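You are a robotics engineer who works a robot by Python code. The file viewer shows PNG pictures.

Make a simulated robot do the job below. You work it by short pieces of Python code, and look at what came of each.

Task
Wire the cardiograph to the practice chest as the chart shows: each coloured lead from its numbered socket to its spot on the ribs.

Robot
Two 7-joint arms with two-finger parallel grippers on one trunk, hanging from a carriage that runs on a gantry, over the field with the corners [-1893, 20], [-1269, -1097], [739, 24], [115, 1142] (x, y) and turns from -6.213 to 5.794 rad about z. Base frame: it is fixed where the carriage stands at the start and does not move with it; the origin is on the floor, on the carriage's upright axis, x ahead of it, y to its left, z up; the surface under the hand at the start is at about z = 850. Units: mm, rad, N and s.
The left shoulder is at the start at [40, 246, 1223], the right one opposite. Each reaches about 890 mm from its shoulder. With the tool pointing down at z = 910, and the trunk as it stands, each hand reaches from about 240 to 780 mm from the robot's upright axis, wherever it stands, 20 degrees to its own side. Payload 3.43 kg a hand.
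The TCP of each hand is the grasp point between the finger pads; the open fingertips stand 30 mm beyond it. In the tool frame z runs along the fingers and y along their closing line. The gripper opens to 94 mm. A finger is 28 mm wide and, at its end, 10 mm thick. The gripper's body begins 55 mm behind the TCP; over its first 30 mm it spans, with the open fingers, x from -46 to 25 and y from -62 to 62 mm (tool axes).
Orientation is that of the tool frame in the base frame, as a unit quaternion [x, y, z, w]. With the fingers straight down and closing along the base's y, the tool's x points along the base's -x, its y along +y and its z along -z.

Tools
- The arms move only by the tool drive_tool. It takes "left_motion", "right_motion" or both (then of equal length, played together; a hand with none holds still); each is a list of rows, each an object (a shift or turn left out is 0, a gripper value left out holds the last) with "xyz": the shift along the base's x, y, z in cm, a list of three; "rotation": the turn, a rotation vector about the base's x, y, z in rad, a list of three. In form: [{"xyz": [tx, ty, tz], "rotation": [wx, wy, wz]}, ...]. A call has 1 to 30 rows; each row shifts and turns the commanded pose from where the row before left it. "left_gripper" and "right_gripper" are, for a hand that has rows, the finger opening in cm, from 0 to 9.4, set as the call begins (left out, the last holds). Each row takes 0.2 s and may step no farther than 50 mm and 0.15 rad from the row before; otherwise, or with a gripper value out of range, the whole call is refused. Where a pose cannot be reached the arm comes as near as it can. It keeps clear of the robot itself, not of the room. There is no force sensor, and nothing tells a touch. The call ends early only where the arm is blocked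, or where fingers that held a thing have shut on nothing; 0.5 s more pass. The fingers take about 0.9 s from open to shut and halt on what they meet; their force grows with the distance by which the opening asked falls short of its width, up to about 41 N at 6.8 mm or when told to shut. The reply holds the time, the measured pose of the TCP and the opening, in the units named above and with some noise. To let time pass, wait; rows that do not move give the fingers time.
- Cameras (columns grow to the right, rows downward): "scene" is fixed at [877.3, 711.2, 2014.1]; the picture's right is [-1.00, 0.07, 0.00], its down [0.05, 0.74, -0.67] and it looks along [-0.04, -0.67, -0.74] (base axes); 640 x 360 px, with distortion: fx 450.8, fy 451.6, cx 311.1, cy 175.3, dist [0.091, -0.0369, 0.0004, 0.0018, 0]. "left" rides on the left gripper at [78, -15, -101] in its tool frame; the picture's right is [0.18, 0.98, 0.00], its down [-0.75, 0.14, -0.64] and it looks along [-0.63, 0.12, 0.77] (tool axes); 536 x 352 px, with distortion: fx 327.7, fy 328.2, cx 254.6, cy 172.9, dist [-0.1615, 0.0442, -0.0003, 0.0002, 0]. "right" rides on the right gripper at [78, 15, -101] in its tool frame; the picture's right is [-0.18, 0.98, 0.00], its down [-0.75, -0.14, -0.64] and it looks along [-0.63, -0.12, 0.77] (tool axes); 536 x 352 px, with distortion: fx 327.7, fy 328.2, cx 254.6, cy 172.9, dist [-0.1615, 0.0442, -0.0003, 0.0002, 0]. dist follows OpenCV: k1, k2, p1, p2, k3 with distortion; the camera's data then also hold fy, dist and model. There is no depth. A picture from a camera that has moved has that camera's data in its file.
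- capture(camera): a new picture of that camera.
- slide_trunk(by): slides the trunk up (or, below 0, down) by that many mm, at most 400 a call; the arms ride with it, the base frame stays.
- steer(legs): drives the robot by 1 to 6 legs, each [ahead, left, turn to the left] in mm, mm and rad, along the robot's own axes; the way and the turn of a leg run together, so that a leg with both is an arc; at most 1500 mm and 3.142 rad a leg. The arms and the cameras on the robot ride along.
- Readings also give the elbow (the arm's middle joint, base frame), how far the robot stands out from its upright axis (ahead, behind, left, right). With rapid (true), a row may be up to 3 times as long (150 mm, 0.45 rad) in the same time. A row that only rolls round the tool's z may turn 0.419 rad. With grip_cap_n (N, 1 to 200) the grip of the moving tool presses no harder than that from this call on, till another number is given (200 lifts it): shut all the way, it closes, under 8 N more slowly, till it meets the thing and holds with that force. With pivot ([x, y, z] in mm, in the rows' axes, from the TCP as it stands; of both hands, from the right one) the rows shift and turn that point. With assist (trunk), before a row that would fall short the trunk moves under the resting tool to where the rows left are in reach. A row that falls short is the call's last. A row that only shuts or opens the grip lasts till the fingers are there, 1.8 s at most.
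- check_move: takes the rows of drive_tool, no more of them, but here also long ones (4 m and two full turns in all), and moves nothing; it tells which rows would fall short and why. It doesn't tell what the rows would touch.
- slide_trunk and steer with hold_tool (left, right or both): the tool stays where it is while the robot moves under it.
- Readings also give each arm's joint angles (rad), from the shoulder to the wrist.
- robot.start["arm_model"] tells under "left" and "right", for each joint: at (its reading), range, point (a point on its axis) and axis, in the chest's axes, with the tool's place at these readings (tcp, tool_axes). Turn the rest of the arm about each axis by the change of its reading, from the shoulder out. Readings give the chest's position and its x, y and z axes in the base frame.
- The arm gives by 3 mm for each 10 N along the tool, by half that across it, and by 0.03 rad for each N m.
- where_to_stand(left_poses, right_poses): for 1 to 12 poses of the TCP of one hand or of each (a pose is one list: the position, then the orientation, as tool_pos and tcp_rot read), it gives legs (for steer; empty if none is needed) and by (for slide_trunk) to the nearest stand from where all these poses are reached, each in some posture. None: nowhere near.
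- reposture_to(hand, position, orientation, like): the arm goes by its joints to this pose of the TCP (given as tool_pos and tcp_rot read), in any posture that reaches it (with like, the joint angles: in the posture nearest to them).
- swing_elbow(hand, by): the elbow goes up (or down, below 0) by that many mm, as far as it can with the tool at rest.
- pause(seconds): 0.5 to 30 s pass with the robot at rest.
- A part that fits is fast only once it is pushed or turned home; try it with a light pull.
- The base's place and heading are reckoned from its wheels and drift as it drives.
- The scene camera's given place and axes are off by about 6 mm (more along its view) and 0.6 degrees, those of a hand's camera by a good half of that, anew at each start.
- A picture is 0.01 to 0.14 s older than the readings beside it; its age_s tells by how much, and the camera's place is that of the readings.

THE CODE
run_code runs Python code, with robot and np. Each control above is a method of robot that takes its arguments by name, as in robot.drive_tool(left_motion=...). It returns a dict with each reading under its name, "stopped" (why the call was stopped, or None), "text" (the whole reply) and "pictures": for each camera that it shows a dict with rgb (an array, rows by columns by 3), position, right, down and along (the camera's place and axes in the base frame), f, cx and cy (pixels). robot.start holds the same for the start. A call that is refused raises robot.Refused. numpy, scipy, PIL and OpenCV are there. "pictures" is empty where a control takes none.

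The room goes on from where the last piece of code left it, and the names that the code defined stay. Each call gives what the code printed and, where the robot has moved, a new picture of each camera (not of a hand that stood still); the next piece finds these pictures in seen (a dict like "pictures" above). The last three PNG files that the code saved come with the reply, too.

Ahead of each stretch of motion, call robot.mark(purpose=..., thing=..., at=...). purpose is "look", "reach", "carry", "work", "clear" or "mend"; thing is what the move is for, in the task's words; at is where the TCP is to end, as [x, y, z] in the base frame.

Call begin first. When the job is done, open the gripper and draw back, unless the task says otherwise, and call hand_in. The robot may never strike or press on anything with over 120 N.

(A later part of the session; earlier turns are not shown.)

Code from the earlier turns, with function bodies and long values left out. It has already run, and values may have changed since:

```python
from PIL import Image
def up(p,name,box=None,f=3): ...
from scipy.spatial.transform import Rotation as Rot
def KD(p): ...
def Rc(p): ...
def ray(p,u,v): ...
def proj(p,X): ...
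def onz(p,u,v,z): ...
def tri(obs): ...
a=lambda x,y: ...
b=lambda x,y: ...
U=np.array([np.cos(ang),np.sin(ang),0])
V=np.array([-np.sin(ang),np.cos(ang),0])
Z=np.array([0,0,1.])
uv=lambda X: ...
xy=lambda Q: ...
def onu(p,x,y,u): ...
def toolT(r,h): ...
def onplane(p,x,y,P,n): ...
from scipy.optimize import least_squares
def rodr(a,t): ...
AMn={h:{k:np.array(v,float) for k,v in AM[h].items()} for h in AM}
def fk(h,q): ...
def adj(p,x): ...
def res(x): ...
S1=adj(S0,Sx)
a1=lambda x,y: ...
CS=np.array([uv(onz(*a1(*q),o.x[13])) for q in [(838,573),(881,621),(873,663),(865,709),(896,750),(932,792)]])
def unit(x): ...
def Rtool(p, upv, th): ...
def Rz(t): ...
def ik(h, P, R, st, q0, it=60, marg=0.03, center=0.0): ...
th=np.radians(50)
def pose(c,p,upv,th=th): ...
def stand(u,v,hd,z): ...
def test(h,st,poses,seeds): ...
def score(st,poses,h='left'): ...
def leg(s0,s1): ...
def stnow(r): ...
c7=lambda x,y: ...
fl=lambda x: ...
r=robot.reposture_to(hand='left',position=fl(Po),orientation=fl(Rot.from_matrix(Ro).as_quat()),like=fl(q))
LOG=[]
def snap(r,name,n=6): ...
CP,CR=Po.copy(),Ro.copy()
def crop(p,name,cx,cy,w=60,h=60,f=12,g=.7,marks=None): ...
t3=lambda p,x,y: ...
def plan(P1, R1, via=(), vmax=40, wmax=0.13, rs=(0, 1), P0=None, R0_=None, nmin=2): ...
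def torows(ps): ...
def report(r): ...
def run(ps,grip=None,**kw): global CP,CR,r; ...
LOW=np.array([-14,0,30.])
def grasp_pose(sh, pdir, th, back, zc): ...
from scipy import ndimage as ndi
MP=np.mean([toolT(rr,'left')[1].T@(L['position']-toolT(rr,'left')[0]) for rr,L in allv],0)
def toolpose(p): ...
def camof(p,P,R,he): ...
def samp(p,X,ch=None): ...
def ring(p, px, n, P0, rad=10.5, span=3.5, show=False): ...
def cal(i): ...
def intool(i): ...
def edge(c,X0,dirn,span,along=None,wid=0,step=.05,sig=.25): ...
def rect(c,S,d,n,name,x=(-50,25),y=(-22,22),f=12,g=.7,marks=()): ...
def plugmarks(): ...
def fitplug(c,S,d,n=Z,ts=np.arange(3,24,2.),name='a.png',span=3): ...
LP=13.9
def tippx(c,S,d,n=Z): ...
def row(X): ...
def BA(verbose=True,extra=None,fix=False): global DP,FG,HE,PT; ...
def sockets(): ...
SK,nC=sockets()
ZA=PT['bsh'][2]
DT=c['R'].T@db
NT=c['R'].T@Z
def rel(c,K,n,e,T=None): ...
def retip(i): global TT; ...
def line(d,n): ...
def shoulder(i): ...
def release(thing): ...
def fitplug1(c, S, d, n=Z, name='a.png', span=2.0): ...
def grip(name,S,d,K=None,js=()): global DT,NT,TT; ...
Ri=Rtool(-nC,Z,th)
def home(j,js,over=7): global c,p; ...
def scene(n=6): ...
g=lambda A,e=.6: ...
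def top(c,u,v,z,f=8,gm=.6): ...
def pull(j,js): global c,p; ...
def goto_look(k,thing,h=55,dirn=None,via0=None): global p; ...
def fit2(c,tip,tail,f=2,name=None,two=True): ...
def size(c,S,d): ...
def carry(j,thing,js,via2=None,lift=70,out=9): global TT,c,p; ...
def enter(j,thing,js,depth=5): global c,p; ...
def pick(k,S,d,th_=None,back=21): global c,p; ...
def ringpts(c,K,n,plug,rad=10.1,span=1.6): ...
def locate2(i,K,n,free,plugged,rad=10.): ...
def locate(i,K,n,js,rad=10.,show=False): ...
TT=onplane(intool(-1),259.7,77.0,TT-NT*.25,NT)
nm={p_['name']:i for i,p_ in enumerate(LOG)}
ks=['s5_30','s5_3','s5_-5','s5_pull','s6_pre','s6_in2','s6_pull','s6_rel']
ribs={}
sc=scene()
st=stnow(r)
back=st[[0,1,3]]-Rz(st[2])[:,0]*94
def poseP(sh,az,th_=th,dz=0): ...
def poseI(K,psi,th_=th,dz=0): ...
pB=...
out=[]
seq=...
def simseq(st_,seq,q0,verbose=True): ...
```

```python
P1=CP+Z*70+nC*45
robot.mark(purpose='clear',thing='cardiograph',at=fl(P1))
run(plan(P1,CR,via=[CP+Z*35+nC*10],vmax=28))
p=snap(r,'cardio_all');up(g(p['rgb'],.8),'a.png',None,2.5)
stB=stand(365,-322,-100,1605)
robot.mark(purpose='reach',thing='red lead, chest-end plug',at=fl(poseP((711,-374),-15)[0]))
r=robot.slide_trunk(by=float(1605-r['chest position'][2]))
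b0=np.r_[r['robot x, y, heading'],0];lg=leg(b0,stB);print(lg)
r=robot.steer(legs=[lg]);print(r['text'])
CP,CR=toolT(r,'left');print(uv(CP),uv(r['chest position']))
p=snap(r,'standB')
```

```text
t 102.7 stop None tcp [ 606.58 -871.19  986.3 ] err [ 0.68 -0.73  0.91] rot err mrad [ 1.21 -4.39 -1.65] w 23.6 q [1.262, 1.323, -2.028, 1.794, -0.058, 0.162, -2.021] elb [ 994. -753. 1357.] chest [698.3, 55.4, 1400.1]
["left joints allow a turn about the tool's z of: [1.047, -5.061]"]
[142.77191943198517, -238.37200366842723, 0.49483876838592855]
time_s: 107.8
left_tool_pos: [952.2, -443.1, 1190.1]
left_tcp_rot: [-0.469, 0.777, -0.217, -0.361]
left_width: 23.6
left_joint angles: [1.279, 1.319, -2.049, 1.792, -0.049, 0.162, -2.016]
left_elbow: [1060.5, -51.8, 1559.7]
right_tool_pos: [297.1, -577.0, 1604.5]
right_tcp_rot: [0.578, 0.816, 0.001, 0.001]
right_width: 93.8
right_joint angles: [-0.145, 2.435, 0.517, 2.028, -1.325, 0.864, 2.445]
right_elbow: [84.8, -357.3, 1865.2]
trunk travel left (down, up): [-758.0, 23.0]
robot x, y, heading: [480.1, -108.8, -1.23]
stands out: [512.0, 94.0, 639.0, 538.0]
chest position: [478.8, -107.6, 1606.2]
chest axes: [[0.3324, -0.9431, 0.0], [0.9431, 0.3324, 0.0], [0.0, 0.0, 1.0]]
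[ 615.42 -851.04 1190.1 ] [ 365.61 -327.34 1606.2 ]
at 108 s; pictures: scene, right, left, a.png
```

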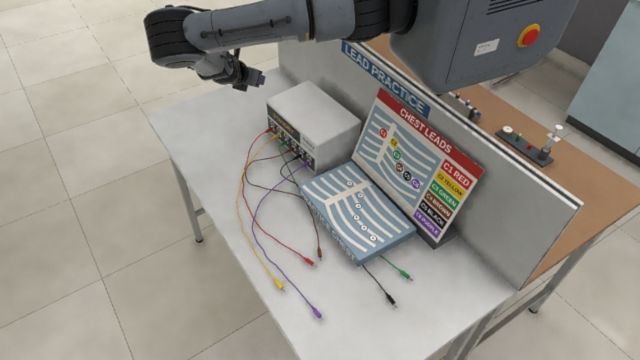

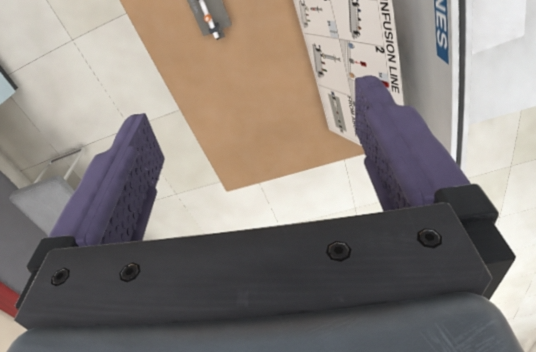

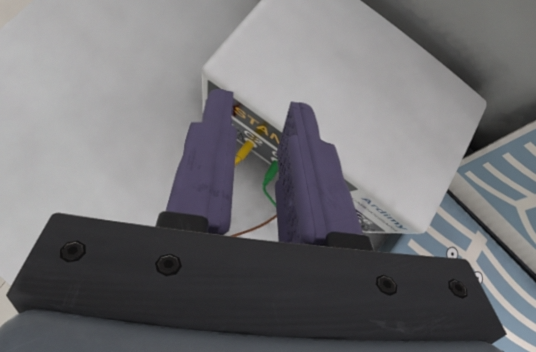

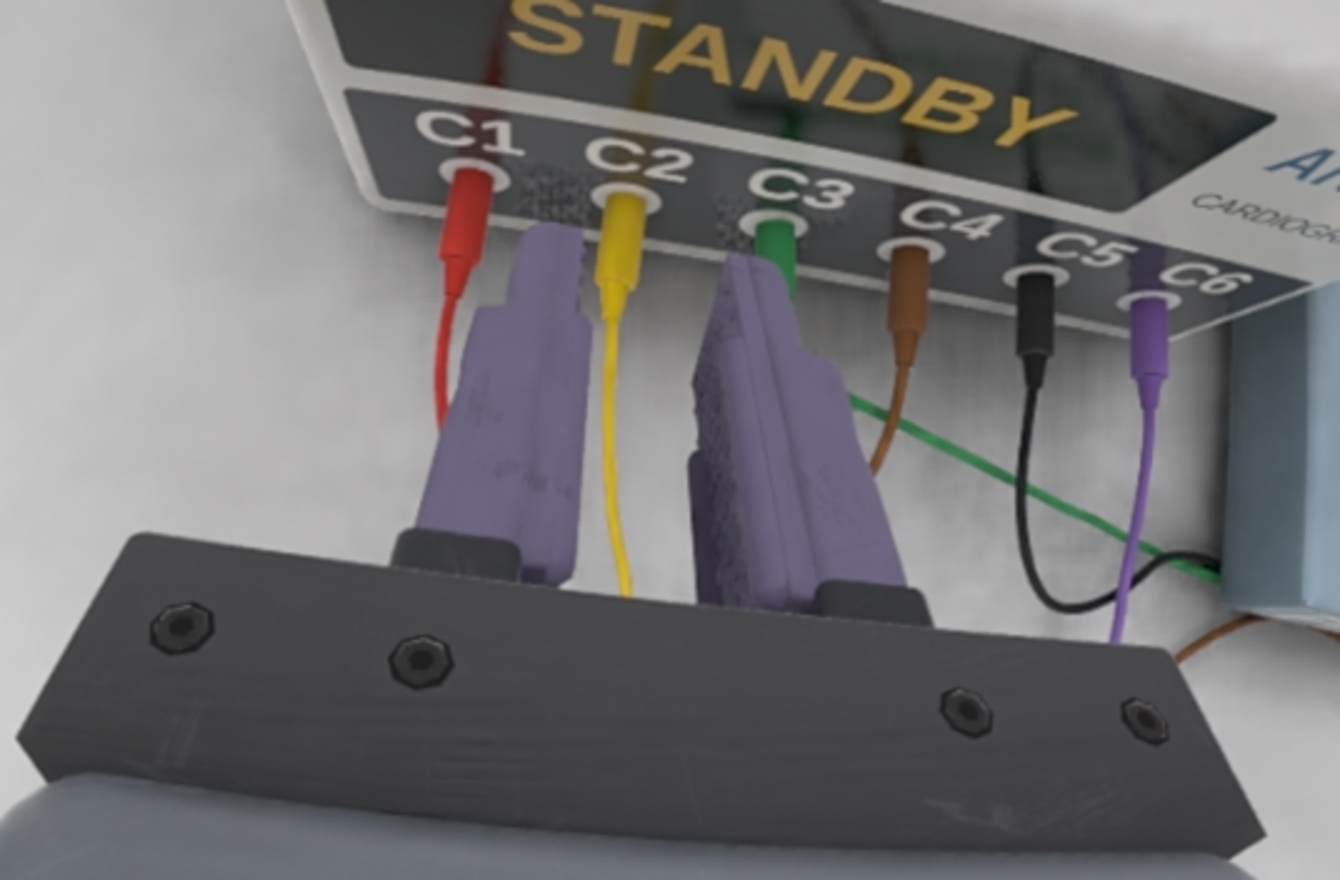

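```python
sc=scene(8);SC_B=sc
up(sc,'a.png',(230,70,500,330),5.5)
up(g(sc['rgb'],.7),'b.png',(185,35,275,105),12)
st=stnow(r)
Pr,Rr=poseP((700,-440),-15,np.radians(30),dz=150)
qa=np.array(r['left_joint angles'])
W=lambda x:uv(Rz(st[2])@x+st[[0,1,3]])
for q0 in([0.3,.85,-1.55,1.2,-1.1,.25,2.],[-.27,.01,.86,1.12,-.77,-1.8,.33],[0,.8,-.8,1.4,-1.1,-.5,1.5]):
    q,e,pt=ik('left',Pr,Rr,st,q0,it=30,center=.3);print(q,e)
    for f in np.linspace(0,1,7):
        t,Rt,p_,_=fk('left',qa+(q-qa)*f);print('   ',W(t).round(),W(t+Rt@MP).round(),W(p_[3]).round())
```

```text
[ 0.28  1.27 -1.38  1.87 -0.96 -0.19  2.4 ] 1.717823646568837e-09
    [ 615. -852. 1191.] [ 646. -849. 1317.] [ 901. -564. 1560.]
    [ 621. -798. 1138.] [ 685. -843. 1241.] [ 900. -560. 1545.]
    [ 632. -736. 1095.] [ 730. -783. 1164.] [ 900. -553. 1530.]
    [ 646. -669. 1062.] [ 760. -680. 1122.] [ 900. -544. 1516.]
    [ 663. -600. 1041.] [ 759. -572. 1123.] [ 901. -533. 1503.]
    [ 683. -530. 1032.] [ 729. -492. 1147.] [ 902. -519. 1491.]
    [ 706. -463. 1035.] [ 688. -451. 1162.] [ 904. -503. 1482.]
[-0.38 -0.37  0.89  1.9  -0.58 -1.89  0.07] 2.201258416388781e-08
    [ 615. -852. 1191.] [ 646. -849. 1317.] [ 901. -564. 1560.]
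    [ 456. -911. 1239.] [ 512. -908. 1355.] [ 845. -621. 1499.]
    [ 353. -938. 1309.] [ 446. -927. 1397.] [ 779. -629. 1418.]
    [ 370. -965. 1341.] [ 481. -925. 1392.] [ 712. -587. 1339.]
    [ 491. -947. 1267.] [ 577. -861. 1308.] [ 648. -505. 1283.]
    [ 634. -787. 1115.] [ 661. -694. 1200.] [ 585. -398. 1266.]
    [ 706. -463. 1035.] [ 688. -451. 1162.] [ 520. -290. 1298.]
[-0.22  1.17 -0.72  1.84 -1.17 -0.29  2.3 ] 1.4726992809721446e-08
    [ 615. -852. 1191.] [ 646. -849. 1317.] [ 901. -564. 1560.]
    [ 611. -801. 1137.] [ 674. -847. 1240.] [ 897. -561. 1537.]
    [ 615. -741. 1092.] [ 712. -789. 1162.] [ 896. -551. 1512.]
    [ 625. -675. 1059.] [ 739. -688. 1118.] [ 895. -535. 1490.]
    [ 644. -605. 1038.] [ 741. -578. 1118.] [ 896. -511. 1471.]
    [ 671. -534. 1029.] [ 718. -495. 1143.] [ 899. -482. 1458.]
    [ 706. -463. 1035.] [ 688. -451. 1162.] [ 902. -449. 1452.]
at 108 s; pictures: a.png, b.png
```

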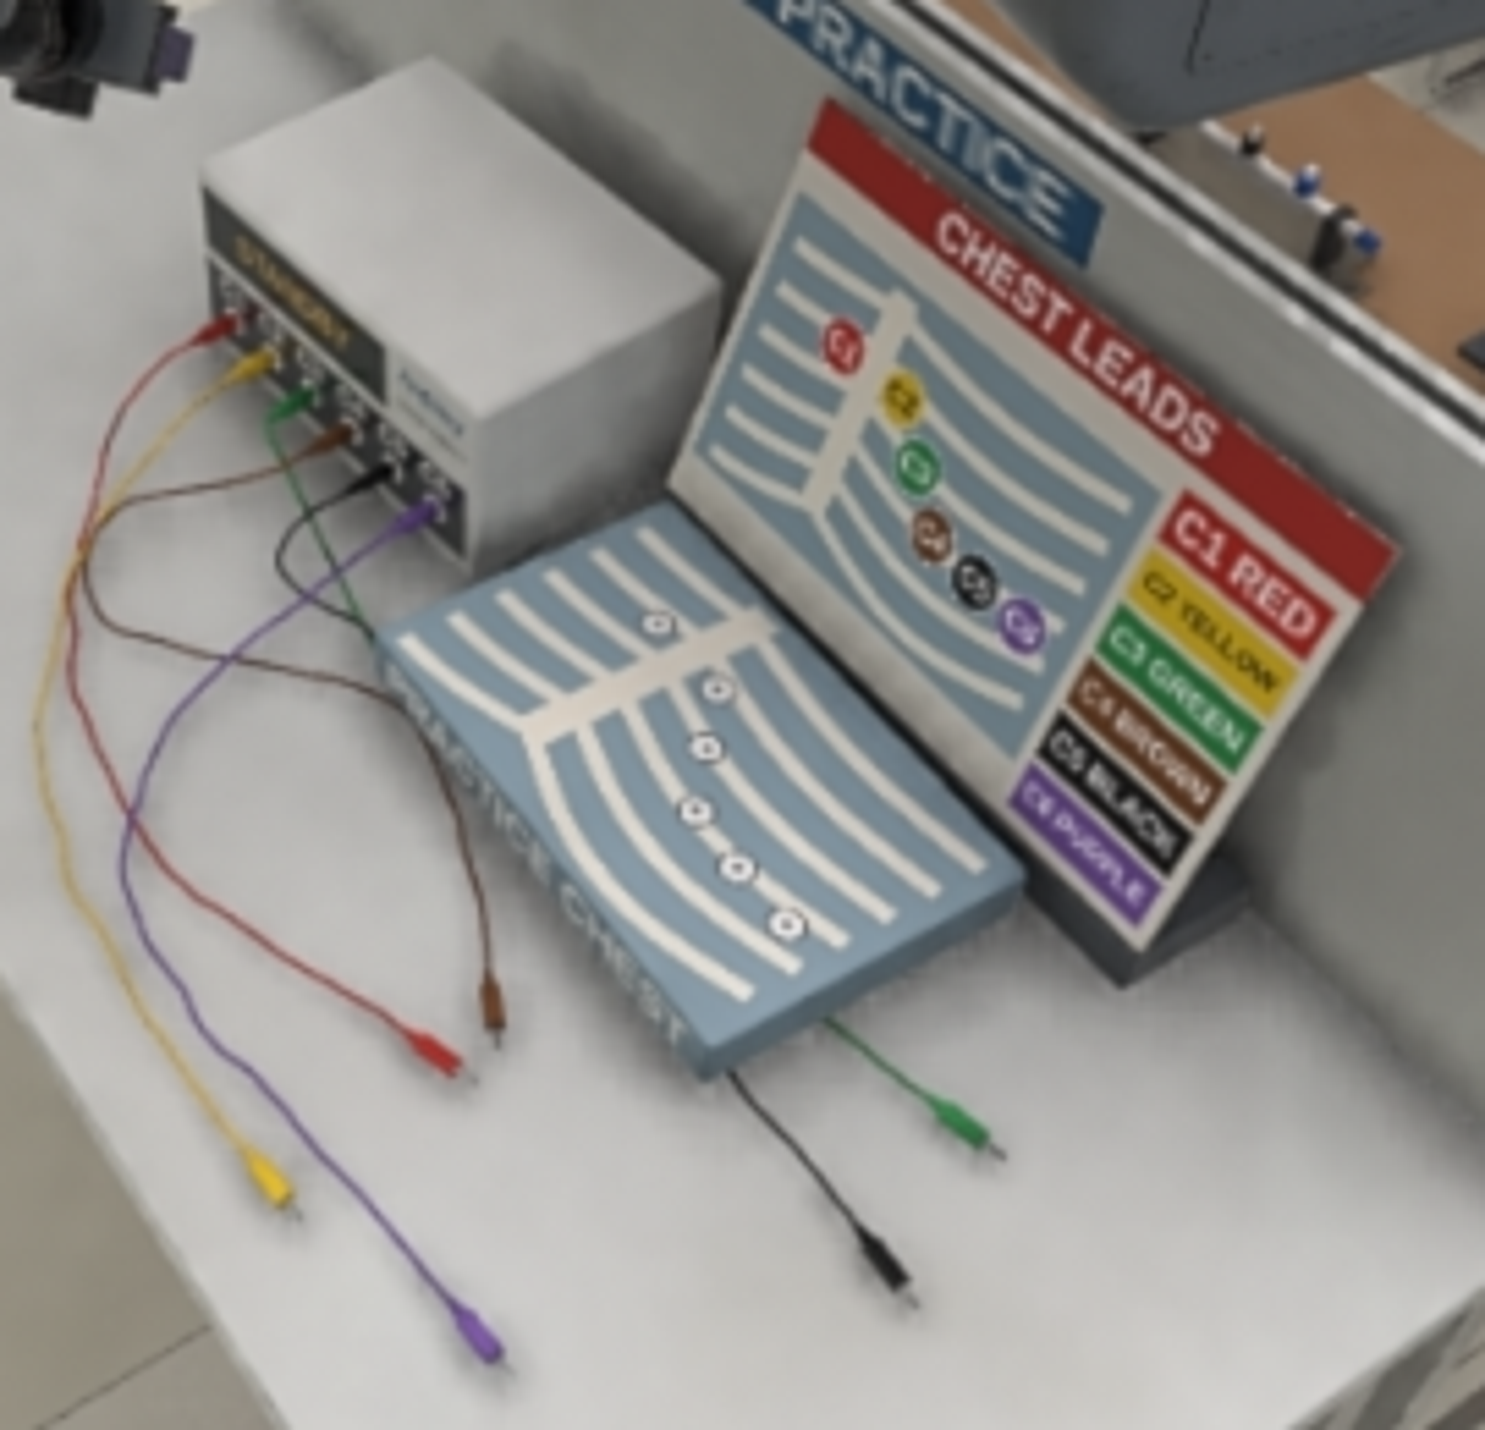

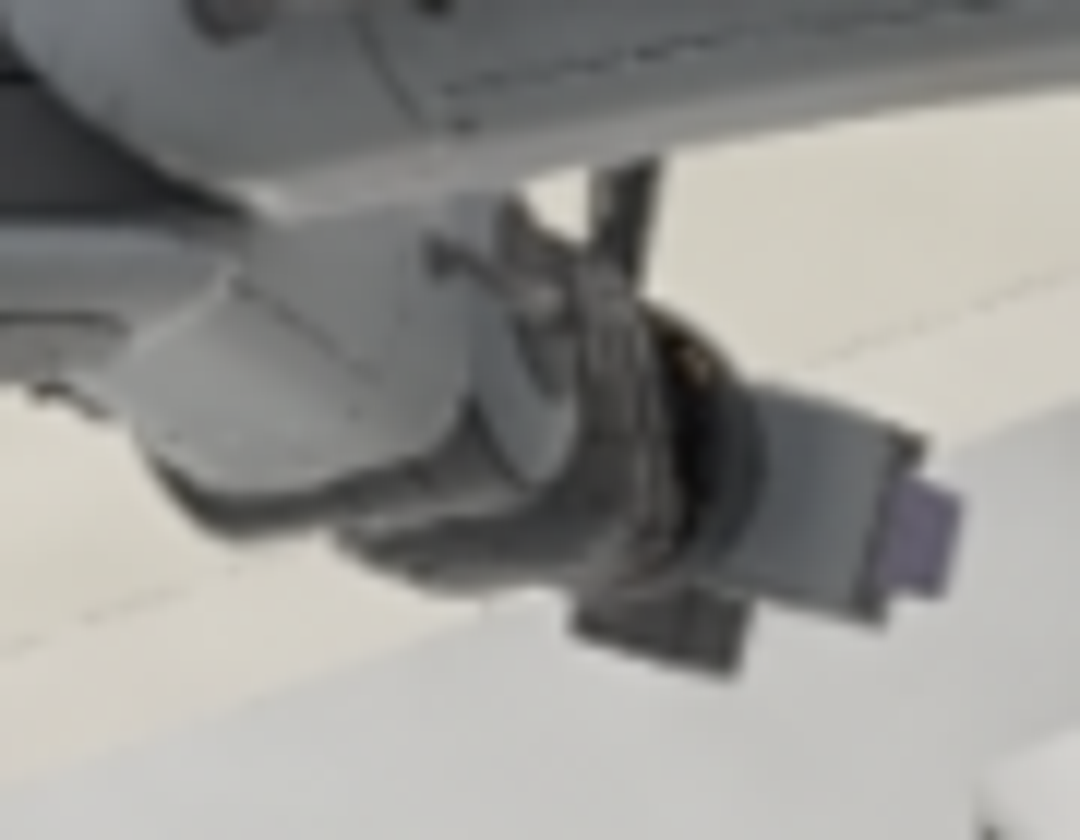

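```python
Pr,Rr=poseP((690,-425),-15,np.radians(32),dz=150)
q,e,pt=ik('left',Pr,Rr,st,[0.3,.85,-1.55,1.2,-1.1,.25,2.],it=30,center=.3);assert e<1e-3
r=robot.reposture_to(hand='left',position=fl(Pr),orientation=fl(Rot.from_matrix(Rr).as_quat()),like=fl(q));CP,CR=Pr.copy(),Rr.copy();report(r)
p=snap(r,'obsB');up(p,'a.png',None,3);iB=len(LOG)-1
```

```text
t 113.3 stop None tcp [ 695.49 -449.54 1034.  ] err [-0.98 -0.37 -0.46] rot err mrad [-0.03 -0.13  2.85] w 23.6 q [0.269, 1.244, -1.381, 1.874, -0.976, -0.183, 2.426] elb [ 902. -504. 1475.] chest [478.3, -106.8, 1604.7]
at 113 s; pictures: scene, left, a.png
```

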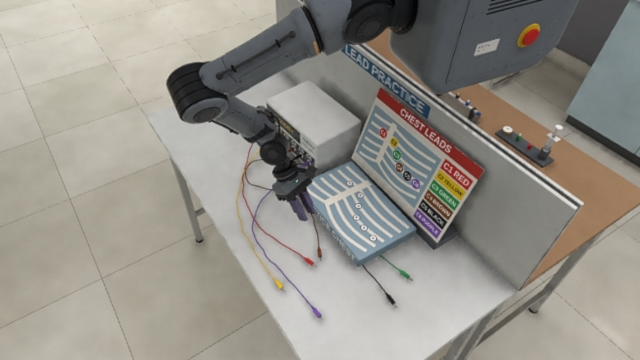

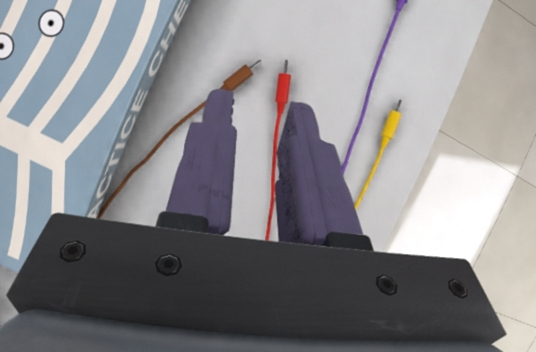

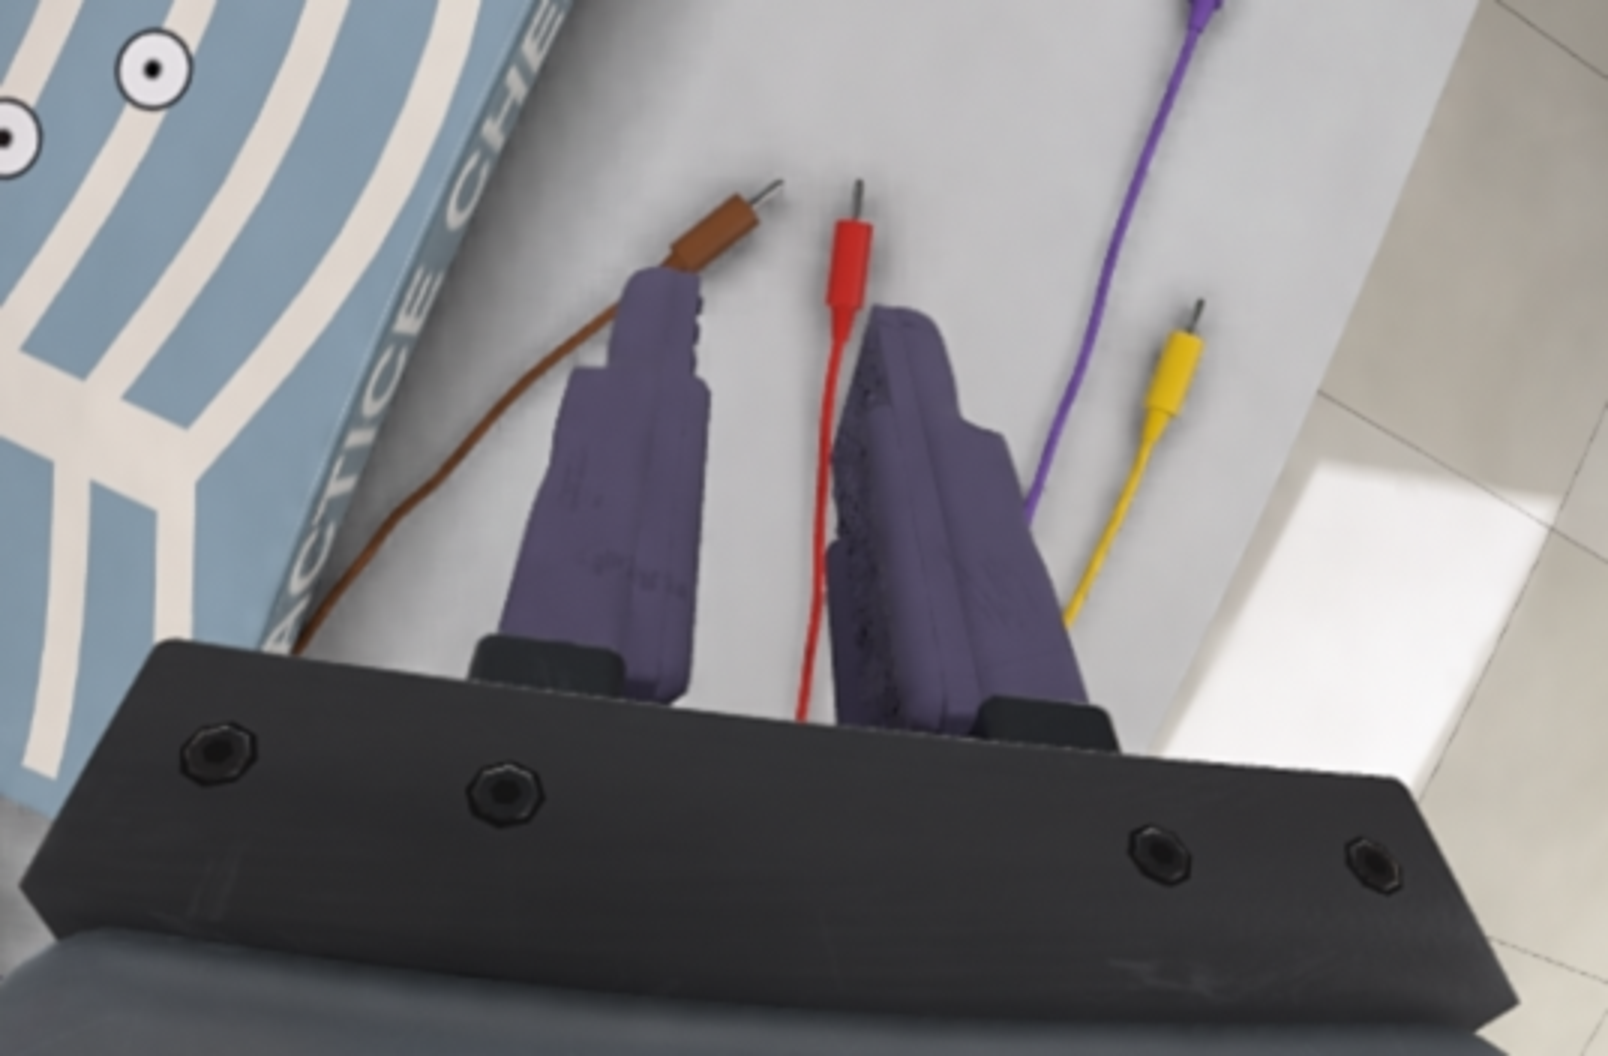

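```python
c=cal(-1)
Sr,dr=fit2(c,(859,180),(839,342),f=3);Sy,dy=fit2(c,(1201,299),(1149,444),f=3);Sbr,dbr=fit2(c,(783,181),(683,259),f=3)
print('c4',uv(onz(*t3(c,152,68),894)),'c3',uv(onz(*t3(c,3,137),893.5)),CS[2:4])
def above(S,d,h,th_=None,via=None,vmax=32,rs=(0,1),grip_=28,back=21,name='look'):
    global p
    Pg,Rg=grasp_pose(S,d,th if th_ is None else th_,back,ZA-5.4)
    P1=Pg+Z*h-Rg[:,1]*3
    ps=plan(P1,Rg,via=[P1+Z*40] if via is None else via(P1),vmax=vmax,rs=rs)
    t=robot.check_move(left_motion=torows(ps))['text'];assert 'every row is in reach' in t,t
    run(ps,grip_);p=snap(r,name);up(p,'a.png',None,2)
above(Sr,dr,28)
c=cal(-1);Sr,dr=fitplug(c,Sr,dr,name=None);print(size(c,Sr,dr))
```

```text
S [ 711.45 -375.49  857.02] d [-0.296, 0.955, 0.0] width 11.53 n 11 sh [ 0.04  0.02 -0.03 -0.02] tip 13.68
S [ 827.42 -359.49  857.02] d [-0.065, 0.998, 0.0] width 11.93 n 11 sh [-0.    0.08 -0.   -0.03] tip 13.65
S [ 679.73 -385.22  857.02] d [0.458, 0.889, 0.0] width 11.64 n 11 sh [-0.01  0.01  0.08 -0.05] tip 13.9
c4 [ 519.39 -420.64  894.  ] c3 [ 486.97 -452.85  893.5 ] [[ 487.53 -454.83  892.56]
 [ 520.32 -422.26  892.56]]
t 115.0 stop None tcp [ 719.5  -410.03  908.6 ] err [ 0.57 -0.24 -1.03] rot err mrad [ 0.48  1.81 -2.23] w 28.4 q [0.278, 0.784, -1.497, 0.983, -1.107, 0.223, 2.046] elb [ 806. -517. 1353.] chest [478.4, -106.7, 1604.7]
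["left joints allow a turn about the tool's z of: [5.585, -1.047]"]
S [ 712.83 -375.94  857.02] d [-0.292, 0.957, 0.0] width 11.63 n 11 sh [-0.03 -0.09  0.07  0.03] tip 13.93
39.46
at 115 s; pictures: scene, left, a.png
```

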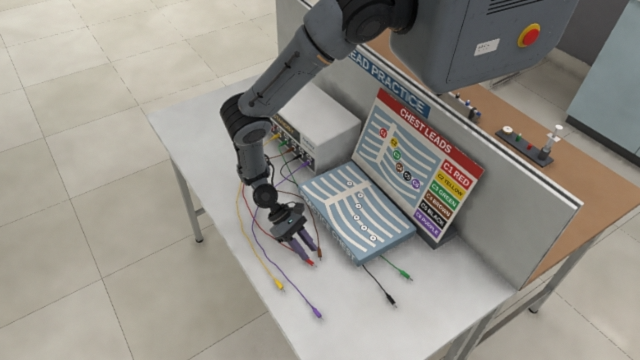

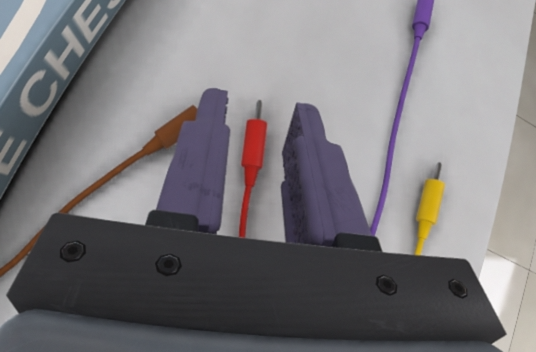

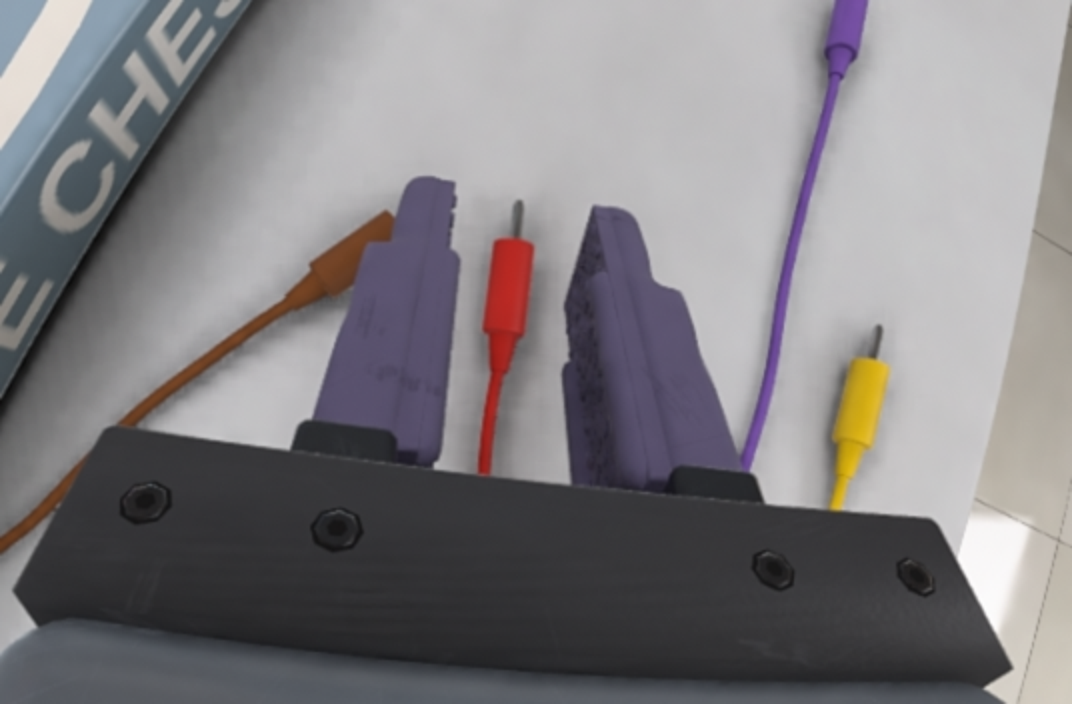

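```python
pick('redR',Sr,dr)
CK={1:xy([453.3,-544.3,893]),2:xy([455.1,-483.9,893]),3:xy([487,-452.9,893.7]),4:xy([519.4,-420.6,894.3]),5:xy([523.3,-377,894.4]),6:xy([524.4,-332.4,894.5])}
nK=unit(Z-U*.018)
def azv(psi): return xy([np.sin(np.radians(psi)),np.cos(np.radians(psi)),0])
def carryC(j,thing,psi,h,th_=None,lift=110,via2=70,rs=(.12,.92)):
    global p,c,Ri
    Ri=Rtool(-nK,azv(psi),th if th_ is None else th_)
    robot.mark(purpose='carry',thing=thing,at=fl(CK[j]-nK*LP-Ri@TT))
    P1=CK[j]+nK*h-Ri@TT
    ps=plan(P1,Ri,via=[CP+Z*lift,P1+Z*via2],vmax=30,rs=rs)
    print('tip path',[uv(P+R@TT).round().tolist() for P,R in ps[::2]])
    t=robot.check_move(left_motion=torows(ps))['text'];assert 'every row is in reach' in t,t
    run(ps);p=snap(r,'c%d_pre'%j);c=cal(-1);up(p,'a.png',None,2.5)
carryC(1,'red lead to chest spot C1',20,35,via2=45)
```

```text
t 116.1 stop None tcp [ 723.29 -409.4   881.8 ] err [0.26 0.   0.17] rot err mrad [-0.4   0.02  3.58] w 28.4 q [0.291, 0.653, -1.553, 0.737, -1.096, 0.304, 1.957] elb [ 764. -522. 1333.] chest [478.4, -106.8, 1604.7]
["left joints allow a turn about the tool's z of: [5.585, -1.396]"]
S [ 712.43 -375.05  857.02] d [-0.294, 0.956, 0.0] width 11.64 n 11 sh [-0.   -0.01  0.01  0.  ] tip 13.97
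size 39.53 [-0.45 -0.01  0.13]
t 116.9 stop None tcp [ 722.73 -408.75  882.2 ] err [-0.29  0.65  0.57] rot err mrad [-0.4   0.02  3.58] w 9.7 q [0.288, 0.654, -1.552, 0.738, -1.094, 0.304, 1.957] elb [ 768. -517. 1330.] chest [478.4, -106.8, 1604.7]
["left joints allow a turn about the tool's z of: [5.585, -1.396]"]
tip px [260.33  76.05] TT [12.65 -0.08 53.7 ] ahead of / above low corner 35.28 5.21
b.png origin 208 60 f 5
tip path [[707.0, -363.0, 871.0], [678.0, -377.0, 914.0], [641.0, -401.0, 929.0], [610.0, -425.0, 934.0], [580.0, -449.0, 937.0], [549.0, -475.0, 940.0], [517.0, -501.0, 943.0], [480.0, -528.0, 944.0], [453.0, -544.0, 928.0]]
t 120.8 stop None tcp [ 459.92 -521.32  977.3 ] err [-0.43 -0.32 -0.11] rot err mrad [ 1.14 -1.86 -1.57] w 9.7 q [0.094, 0.595, -1.855, 1.66, 1.145, -0.719, 0.681] elb [ 760. -453. 1308.] chest [478.3, -106.8, 1605.0]
["left joints allow a turn about the tool's z of: [4.014, -3.316]"]
at 121 s; pictures: scene, left, b.png, a.png
```

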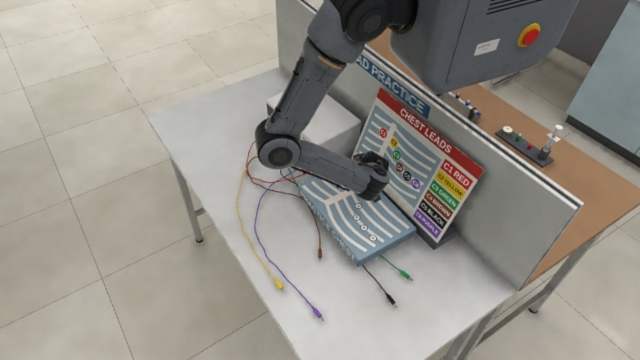

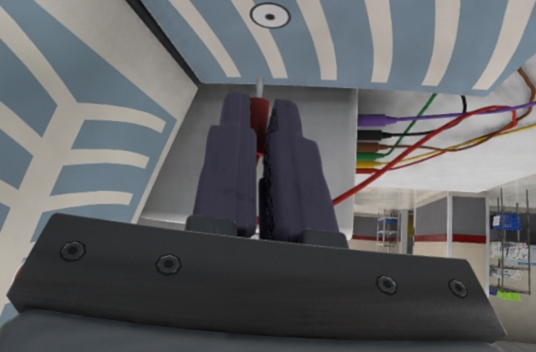

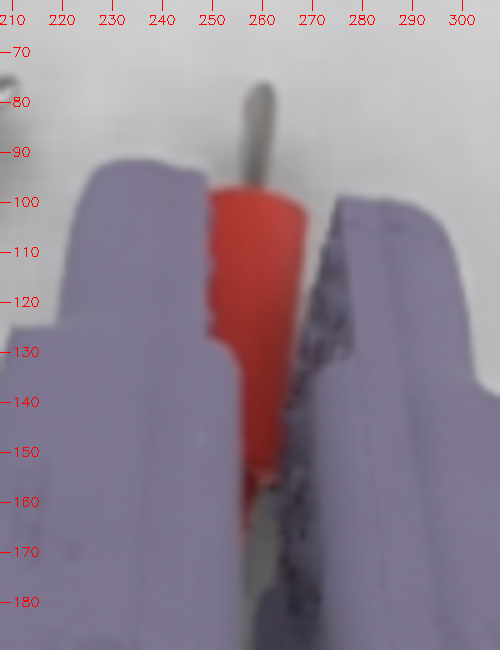

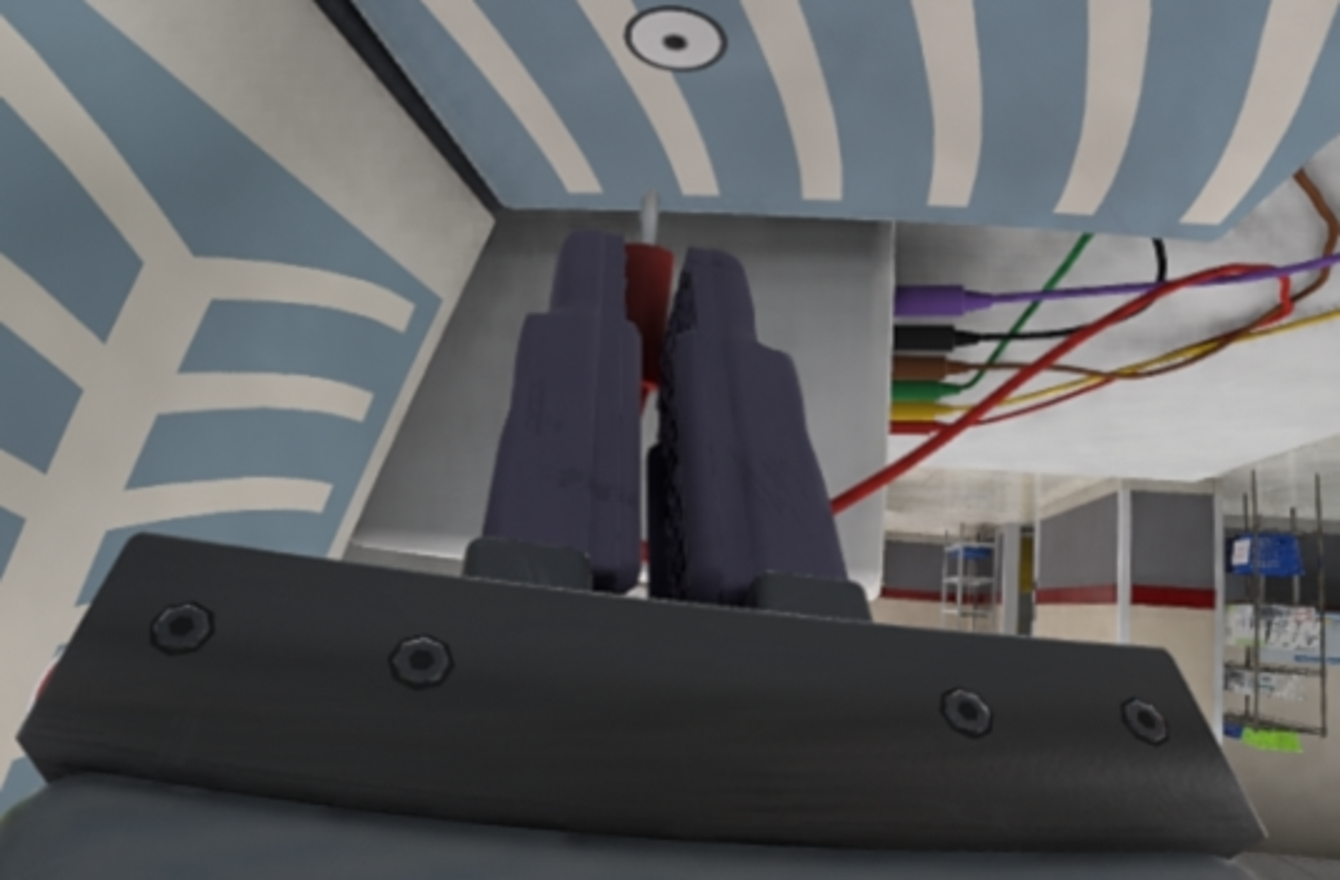

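```python
def spot(c,K,n,arc=None,rv=10.6,its=4,show=True):
    # dark outline of a chest spot (valley) and the white disc's edge, fitted on the plane through K
    n=unit(n);w=c['position']-K;e1=unit(w-n*(w@n));e2=np.cross(n,e1);K=np.array(K,float)
    A=np.linspace(0,2*np.pi,120,endpoint=False);D=np.outer(np.cos(A),e1)+np.outer(np.sin(A),e2);span=3.5
    for it in range(its):
        rr=np.arange(rv-span,rv+span,.04);X=K+D[:,None]*rr[None,:,None]
        I=samp(c,X.reshape(-1,3)).mean(1).reshape(len(A),-1);Is=ndi.gaussian_filter1d(I,7,axis=1,mode='nearest');G=np.gradient(Is,axis=1)
        kv=Is.argmin(1);out=[]
        def cen(gg):
            k=gg.argmax();m=(np.abs(np.arange(len(gg))-k)<40)*np.clip(gg-.5*gg[k],0,None);return (m*rr).sum()/(m.sum()+1e-9)
        Ei=np.array([cen(-G[i]*(np.arange(len(rr))<=kv[i])) for i in range(len(A))]);Eo=np.array([cen(G[i]*(np.arange(len(rr))>=kv[i])*(np.arange(len(rr))<kv[i]+45)) for i in range(len(A))])
        E=(Ei+Eo)/2
        px=proj(c,K+D*(rv+1.5));ok=(px[:,1]>1)&(px[:,0]>1)&(px[:,0]<534)&(kv>5)&(kv<len(rr)-6)
        if arc is not None: ok&=np.cos(A)>arc
        sc=np.linalg.norm(proj(c,K+D*11)-proj(c,K+D*10),axis=1)
        M=np.c_[np.cos(A),np.sin(A),np.ones(len(A)),np.cos(A)**2][ok]
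        fit=lambda E_:least_squares(lambda x:np.r_[(M@x-E_[ok])*sc[ok],x[3]*1.],[0,0,np.median(E_[ok]),0],loss='cauchy',f_scale=.15)
        o=fit(E);oi=fit(Ei);K=K+o.x[0]*e1+o.x[1]*e2;rv=o.x[2];span=2.4
    # the hole's dot
    gx=np.arange(-5,5.01,.2);GX,GY=np.meshgrid(gx,gx);I=samp(c,K+GX.ravel()[:,None]*e1+GY.ravel()[:,None]*e2).mean(1)
    m=np.clip((I.min()+np.median(I))/2+10-I,0,None)*(np.hypot(GX,GY).ravel()<5);dot=np.array([(m*GX.ravel()).sum(),(m*GY.ravel()).sum()])/m.sum()
    if show: print('K',uv(K),'rv %.3f'%rv,'ri %.3f'%oi.x[2],'ell %.2f'%o.x[3],'dot',dot,'dist %.1f'%np.linalg.norm(c['position']-K),'elev %.0f'%np.degrees(np.arcsin(unit(w)@n)),'n',ok.sum(),'res %.2f'%np.median(np.abs(o.fun)))
    return K,rv
nm={p_['name']:i for i,p_ in enumerate(LOG)}
for k in('s6_pre','s6_in','s6_in2','s6_pull'): spot(cal(nm[k]),xy([453.3,-544.3,892.9]),nK)
spot(cal(iB),CK[4],nK)
c=cal(-1);K_=onplane(c,270,15,CK[1],nK);K_,rv=spot(c,K_,nK)
def ribends(c,z0=892.9,dv=0,us=(414.5,449,483.7,518.2,552.8,587.3)):
    out=[]
    for u0 in us:
        f_=lambda u,v:xy([u,v,z0+.018*(u-453)]);X=f_(u0,-616+dv);px=proj(c,X)[0]
        if px[1]<12 or px[1]>235: out.append((np.nan,np.nan));continue
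        v=-616+dv+edge(c,X,V,5,U,2,sig=.6)[0]
        u1=u0-5.4+edge(c,f_(u0-5.4,v+7),U,3.5,V,3)[0];u2=u0+5.4+edge(c,f_(u0+5.4,v+7),U,3.5,V,3)[0];out.append(((u1+u2)/2,v))
    return np.array(out)
for k in('s5_30','s5_3','s6_pre','s6_in2','s6_pull','c1_pre'): E=ribends(cal(nm[k]));print(k,E[:,0],np.diff(E[:,0]),E[:,1])
print(retip(-1))
```

```text
K [ 454.   -544.81  892.91] rv 10.284 ri 9.469 ell 0.05 dot [-0.76 -0.16] dist 260.8 elev 33 n 120 res 0.05
K [ 453.82 -544.9   892.91] rv 10.277 ri 9.451 ell 0.06 dot [-0.73 -0.2 ] dist 256.5 elev 33 n 120 res 0.04
K [ 453.54 -544.03  892.9 ] rv 10.333 ri 9.500 ell 0.07 dot [-0.7  -0.19] dist 256.4 elev 34 n 120 res 0.04
K [ 453.61 -544.47  892.91] rv 10.294 ri 9.463 ell 0.08 dot [-0.71 -0.15] dist 251.0 elev 35 n 102 res 0.04
K [ 520.01 -420.8   894.31] rv 10.221 ri 9.327 ell 0.04 dot [-0.31 -0.12] dist 308.3 elev 58 n 120 res 0.05
K [ 453.79 -543.98  893.01] rv 10.136 ri 9.359 ell 0.03 dot [-0.63  0.06] dist 184.7 elev 37 n 114 res 0.06
s5_30 [   nan    nan 484.76 519.58 554.52 589.41] [  nan   nan 34.82 34.94 34.89] [    nan     nan -615.49 -616.37 -617.11 -617.94]
s5_3 [   nan 450.12 484.64 519.47 554.4     nan] [  nan 34.51 34.84 34.93   nan] [    nan -618.87 -615.56 -616.29 -616.93     nan]
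s6_pre [   nan    nan 484.42 519.16 554.08    nan] [  nan   nan 34.73 34.92   nan] [    nan     nan -615.79 -616.53 -617.18     nan]
s6_in2 [   nan 449.5  484.27 519.08 554.12    nan] [  nan 34.77 34.81 35.04   nan] [    nan -614.69 -615.42 -616.21 -616.91     nan]
s6_pull [   nan 449.48 484.26 519.14 554.12    nan] [  nan 34.78 34.88 34.98   nan] [    nan -614.9  -615.67 -616.48 -617.15     nan]
c1_pre [415.72 449.92 484.21 518.74 553.51 588.36] [34.2  34.3  34.53 34.77 34.85] [-612.3  -613.27 -614.37 -615.48 -616.37 -617.73]
tip px [260.84  75.25] shift along, side 0.48 0.2
[12.95  0.12 54.07]
at 121 s; pictures: none, as the robot has not moved
```

```python
RV=10.26;nK=unit(Z-U*.022)
def relspot(i,j,arc=None,show=True):
    # spot as this picture sees it, scaled by the known size of its outline
    c=cal(i);K=KL[j].copy()
    for it in range(2):
        K,rv=spot(c,K,nK,arc,rv=RV,show=show and it==1);K=c['position']+(K-c['position'])*RV/rv
    KL[j]=K;T=c['P']+c['R']@TT;a_=c['R']@NT;a_=unit(a_-nK*(a_@nK));s_=np.cross(a_,nK)
    e=np.array([(T-K)@nK,(T-K)@s_,(T-K)@a_])
    if show: print('tip: above, side, toward camera',e,'vs cmd',uv(c['P']-CP))
    return e,s_,a_
KL=dict(CK);KL[1]=K_
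e_,s_,a_=relspot(-1,1);print(s_@CR[:,1])
run(plan(CP-nK*(e_[0]-6.5)-s_*e_[1]-a_*(e_[2]-.4),CR,vmax=13))
p=snap(r,'c1_6');c=cal(-1);print(retip(-1));e_,s_,a_=relspot(-1,1);print(shoulder(-1))
crop(p,'a.png',260,100,100,130,8,marks=proj(c,[KL[1],c['P']+c['R']@TT]))
```

```text
K [ 453.39 -545.73  891.64] rv 10.260 ri 9.474 ell 0.05 dot [-0.64  0.05] dist 186.9 elev 37 n 114 res 0.04
tip: above, side, toward camera [36.49 -1.03  0.75] vs cmd [-0.79 -0.49  0.17]
0.9999925657704581
t 122.5 stop None tcp [ 460.29 -521.07  948.3 ] err [-1.57  0.61  0.86] rot err mrad [ 1.14 -1.86 -1.57] w 9.4 q [0.099, 0.559, -1.859, 1.541, 1.073, -0.693, 0.791] elb [ 751. -454. 1301.] chest [478.4, -106.8, 1604.8]
["left joints allow a turn about the tool's z of: [4.189, -3.142]"]
tip px [260.76  72.87] shift along, side 1.76 0.02
[13.78 -0.06 55.05]
K [ 453.19 -544.75  891.9 ] rv 10.260 ri 9.474 ell 0.12 dot [-0.99  0.05] dist 169.8 elev 29 n 120 res 0.05
tip: above, side, toward camera [ 6.72 -0.17 -0.17] vs cmd [-1.35  0.05  0.63]
[ 0.17  0.01 -0.03  0.09]
a.png origin 210 35 f 8
at 123 s; pictures: scene, left, a.png
```

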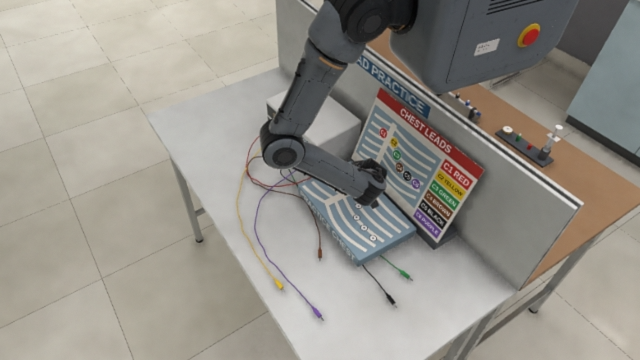

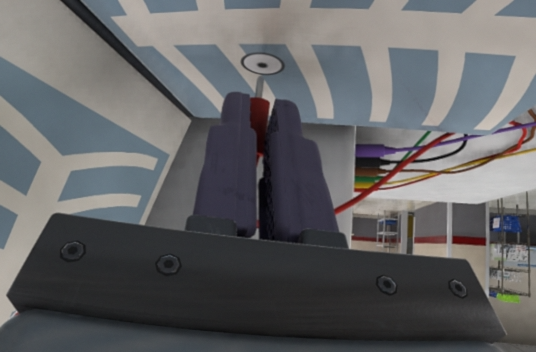

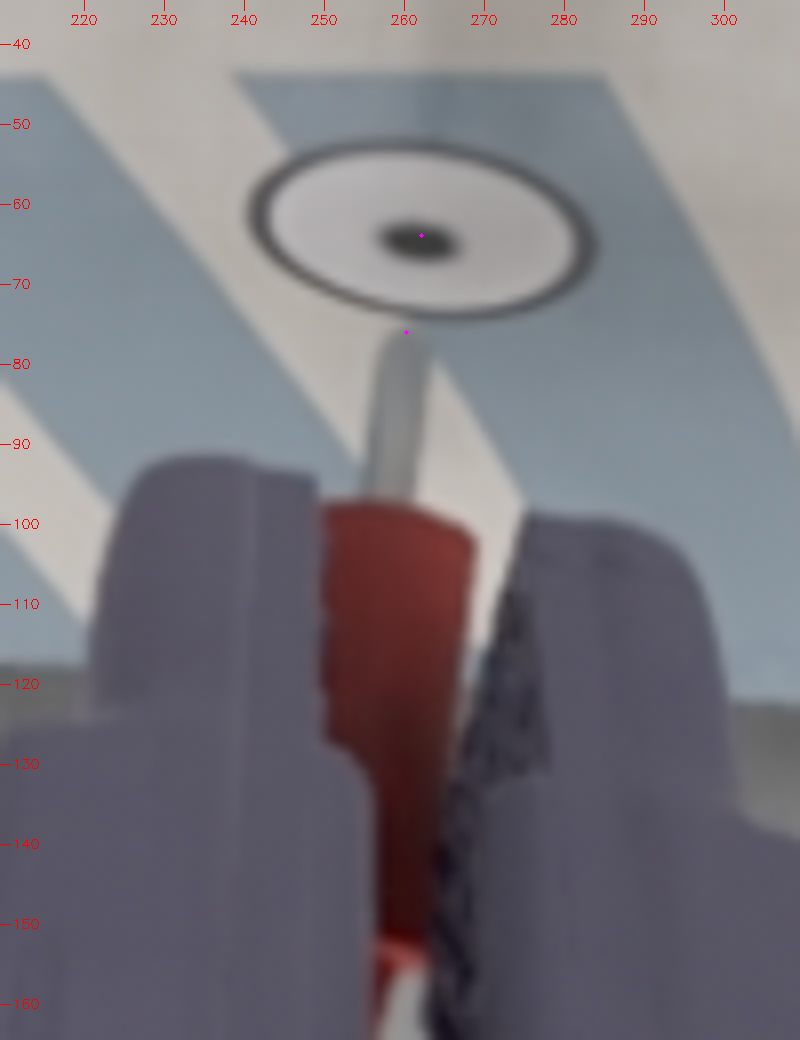

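```python
def enterC(j,thing,e_,depth=4.2,tgt=(0,.4)):
    global c,p,s_,a_
    robot.mark(purpose='work',thing=thing,at=fl(KL[j]-nK*LP-CR@TT))
    d0=-(e_[1]-tgt[0])*s_-(e_[2]-tgt[1])*a_;L=e_[0]+depth
    run([(CP+d0-nK*L*f,CR) for f in (.3,.58,.8,1)])
    p=snap(r,'c%d_in'%j);c=cal(-1);e,s_,a_=relspot(-1,j,arc=-.75);print('shoulder',shoulder(-1))
    crop(p,'a.png',260,110,100,110,7,marks=proj(c,[KL[j]]));return e
e_=enterC(1,'red lead into chest spot C1',e_)
```

```text
t 123.6 stop None tcp [ 460.89 -522.66  936.6 ] err [-1.57 -1.46  0.07] rot err mrad [-3.46  3.16 -2.52] w 9.4 q [0.089, 0.543, -1.85, 1.489, 1.052, -0.668, 0.824] elb [ 748. -449. 1301.] chest [478.3, -107.0, 1604.8]
["left joints allow a turn about the tool's z of: [4.189, -3.142]"]
K [ 453.44 -545.71  891.47] rv 10.260 ri 9.458 ell 0.08 dot [-0.91 -0.15] dist 164.7 elev 26 n 93 res 0.03
tip: above, side, toward camera [-3.75 -0.01 -0.49] vs cmd [-1.21 -1.52  0.49]
shoulder [ 0.13  0.   -0.03 -0.  ]
a.png origin 210 55 f 7
at 124 s; pictures: scene, left, a.png
```

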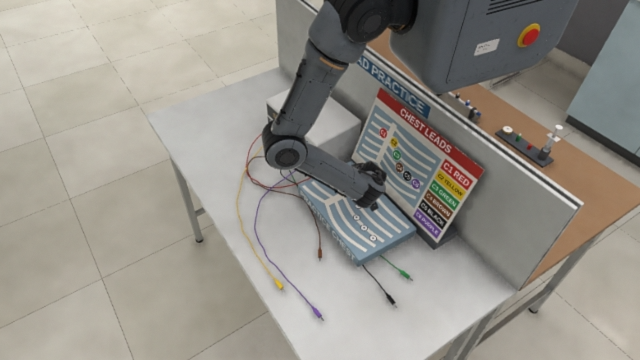

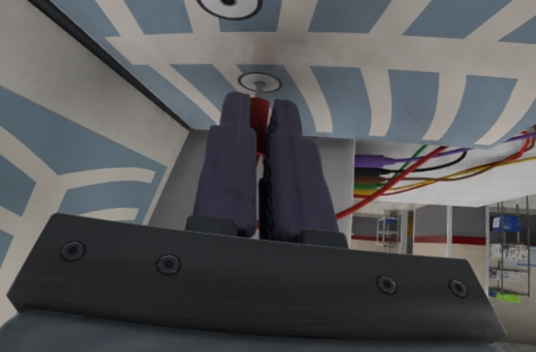

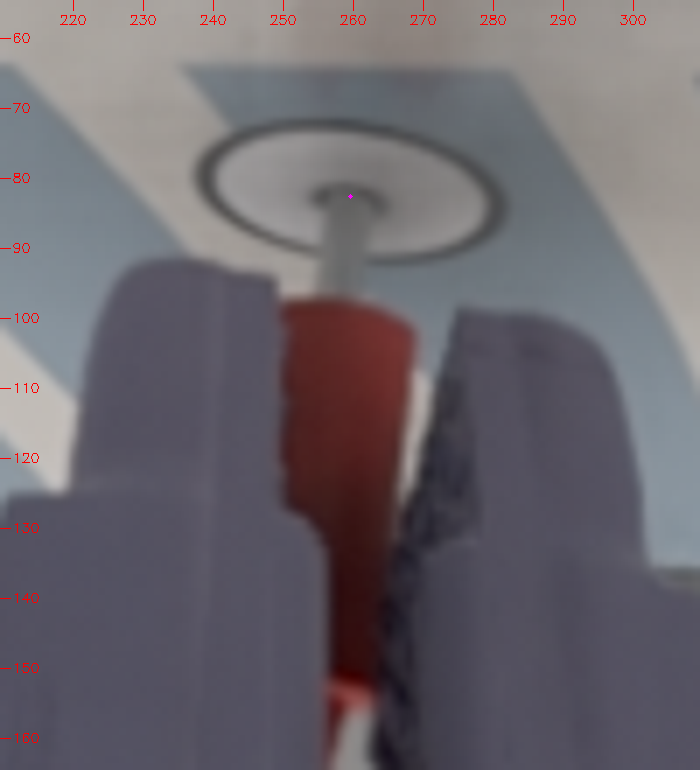

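```python
def depthC(i):
    # how deep the pin is, from the near rim of the spot's outline (the pin taken to be on the axis)
    ct=intool(i);t=np.arange(8,17.5,.04);out=[]
    for y in(-2.5,0,2.5,4):
        X=TT+NT*np.sqrt(RV**2-y*y)+np.array([0,y,0]);I=ndi.gaussian_filter1d(samp(ct,X-np.outer(t,DT)).mean(1),4)
        k=[k for k in range(14,len(t)-14) if I[k]==I[k-14:k+15].min()]
        k=max(k,key=lambda k:min(I[k-14],I[k+14])-I[k]) if k else None;out.append(t[k] if k else np.nan)
    return np.array(out)
def pushC(j,L,n=4,name='home',pic='b.png'):
    global p,c
    run(line(-nK*L,n));p=snap(r,'c%d_%s'%(j,name));c=cal(-1);D=depthC(-1)
    print('depth',D,'shoulder',shoulder(-1),'vs cmd',uv(c['P']-CP));crop(p,pic,260,115,100,110,7);return np.nanmedian(D)
D=pushC(1,13.7-3.75+.45+5)
```

```text
t 124.8 stop None tcp [ 462.41 -520.76  926.9 ] err [-0.39  0.44  5.77] rot err mrad [-15.64   8.86   1.8 ] w 9.4 q [0.077, 0.52, -1.841, 1.433, 1.04, -0.641, 0.855] elb [ 738. -448. 1297.] chest [478.6, -106.9, 1605.0]
["left joints allow a turn about the tool's z of: [4.363, -3.142]"]
depth [13.88 13.84 13.88 13.84] shoulder [ 0.19  0.02 -0.01 -0.  ] vs cmd [-1.25 -0.34  5.94]
b.png origin 210 60 f 7
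at 125 s; pictures: scene, left, b.png
```

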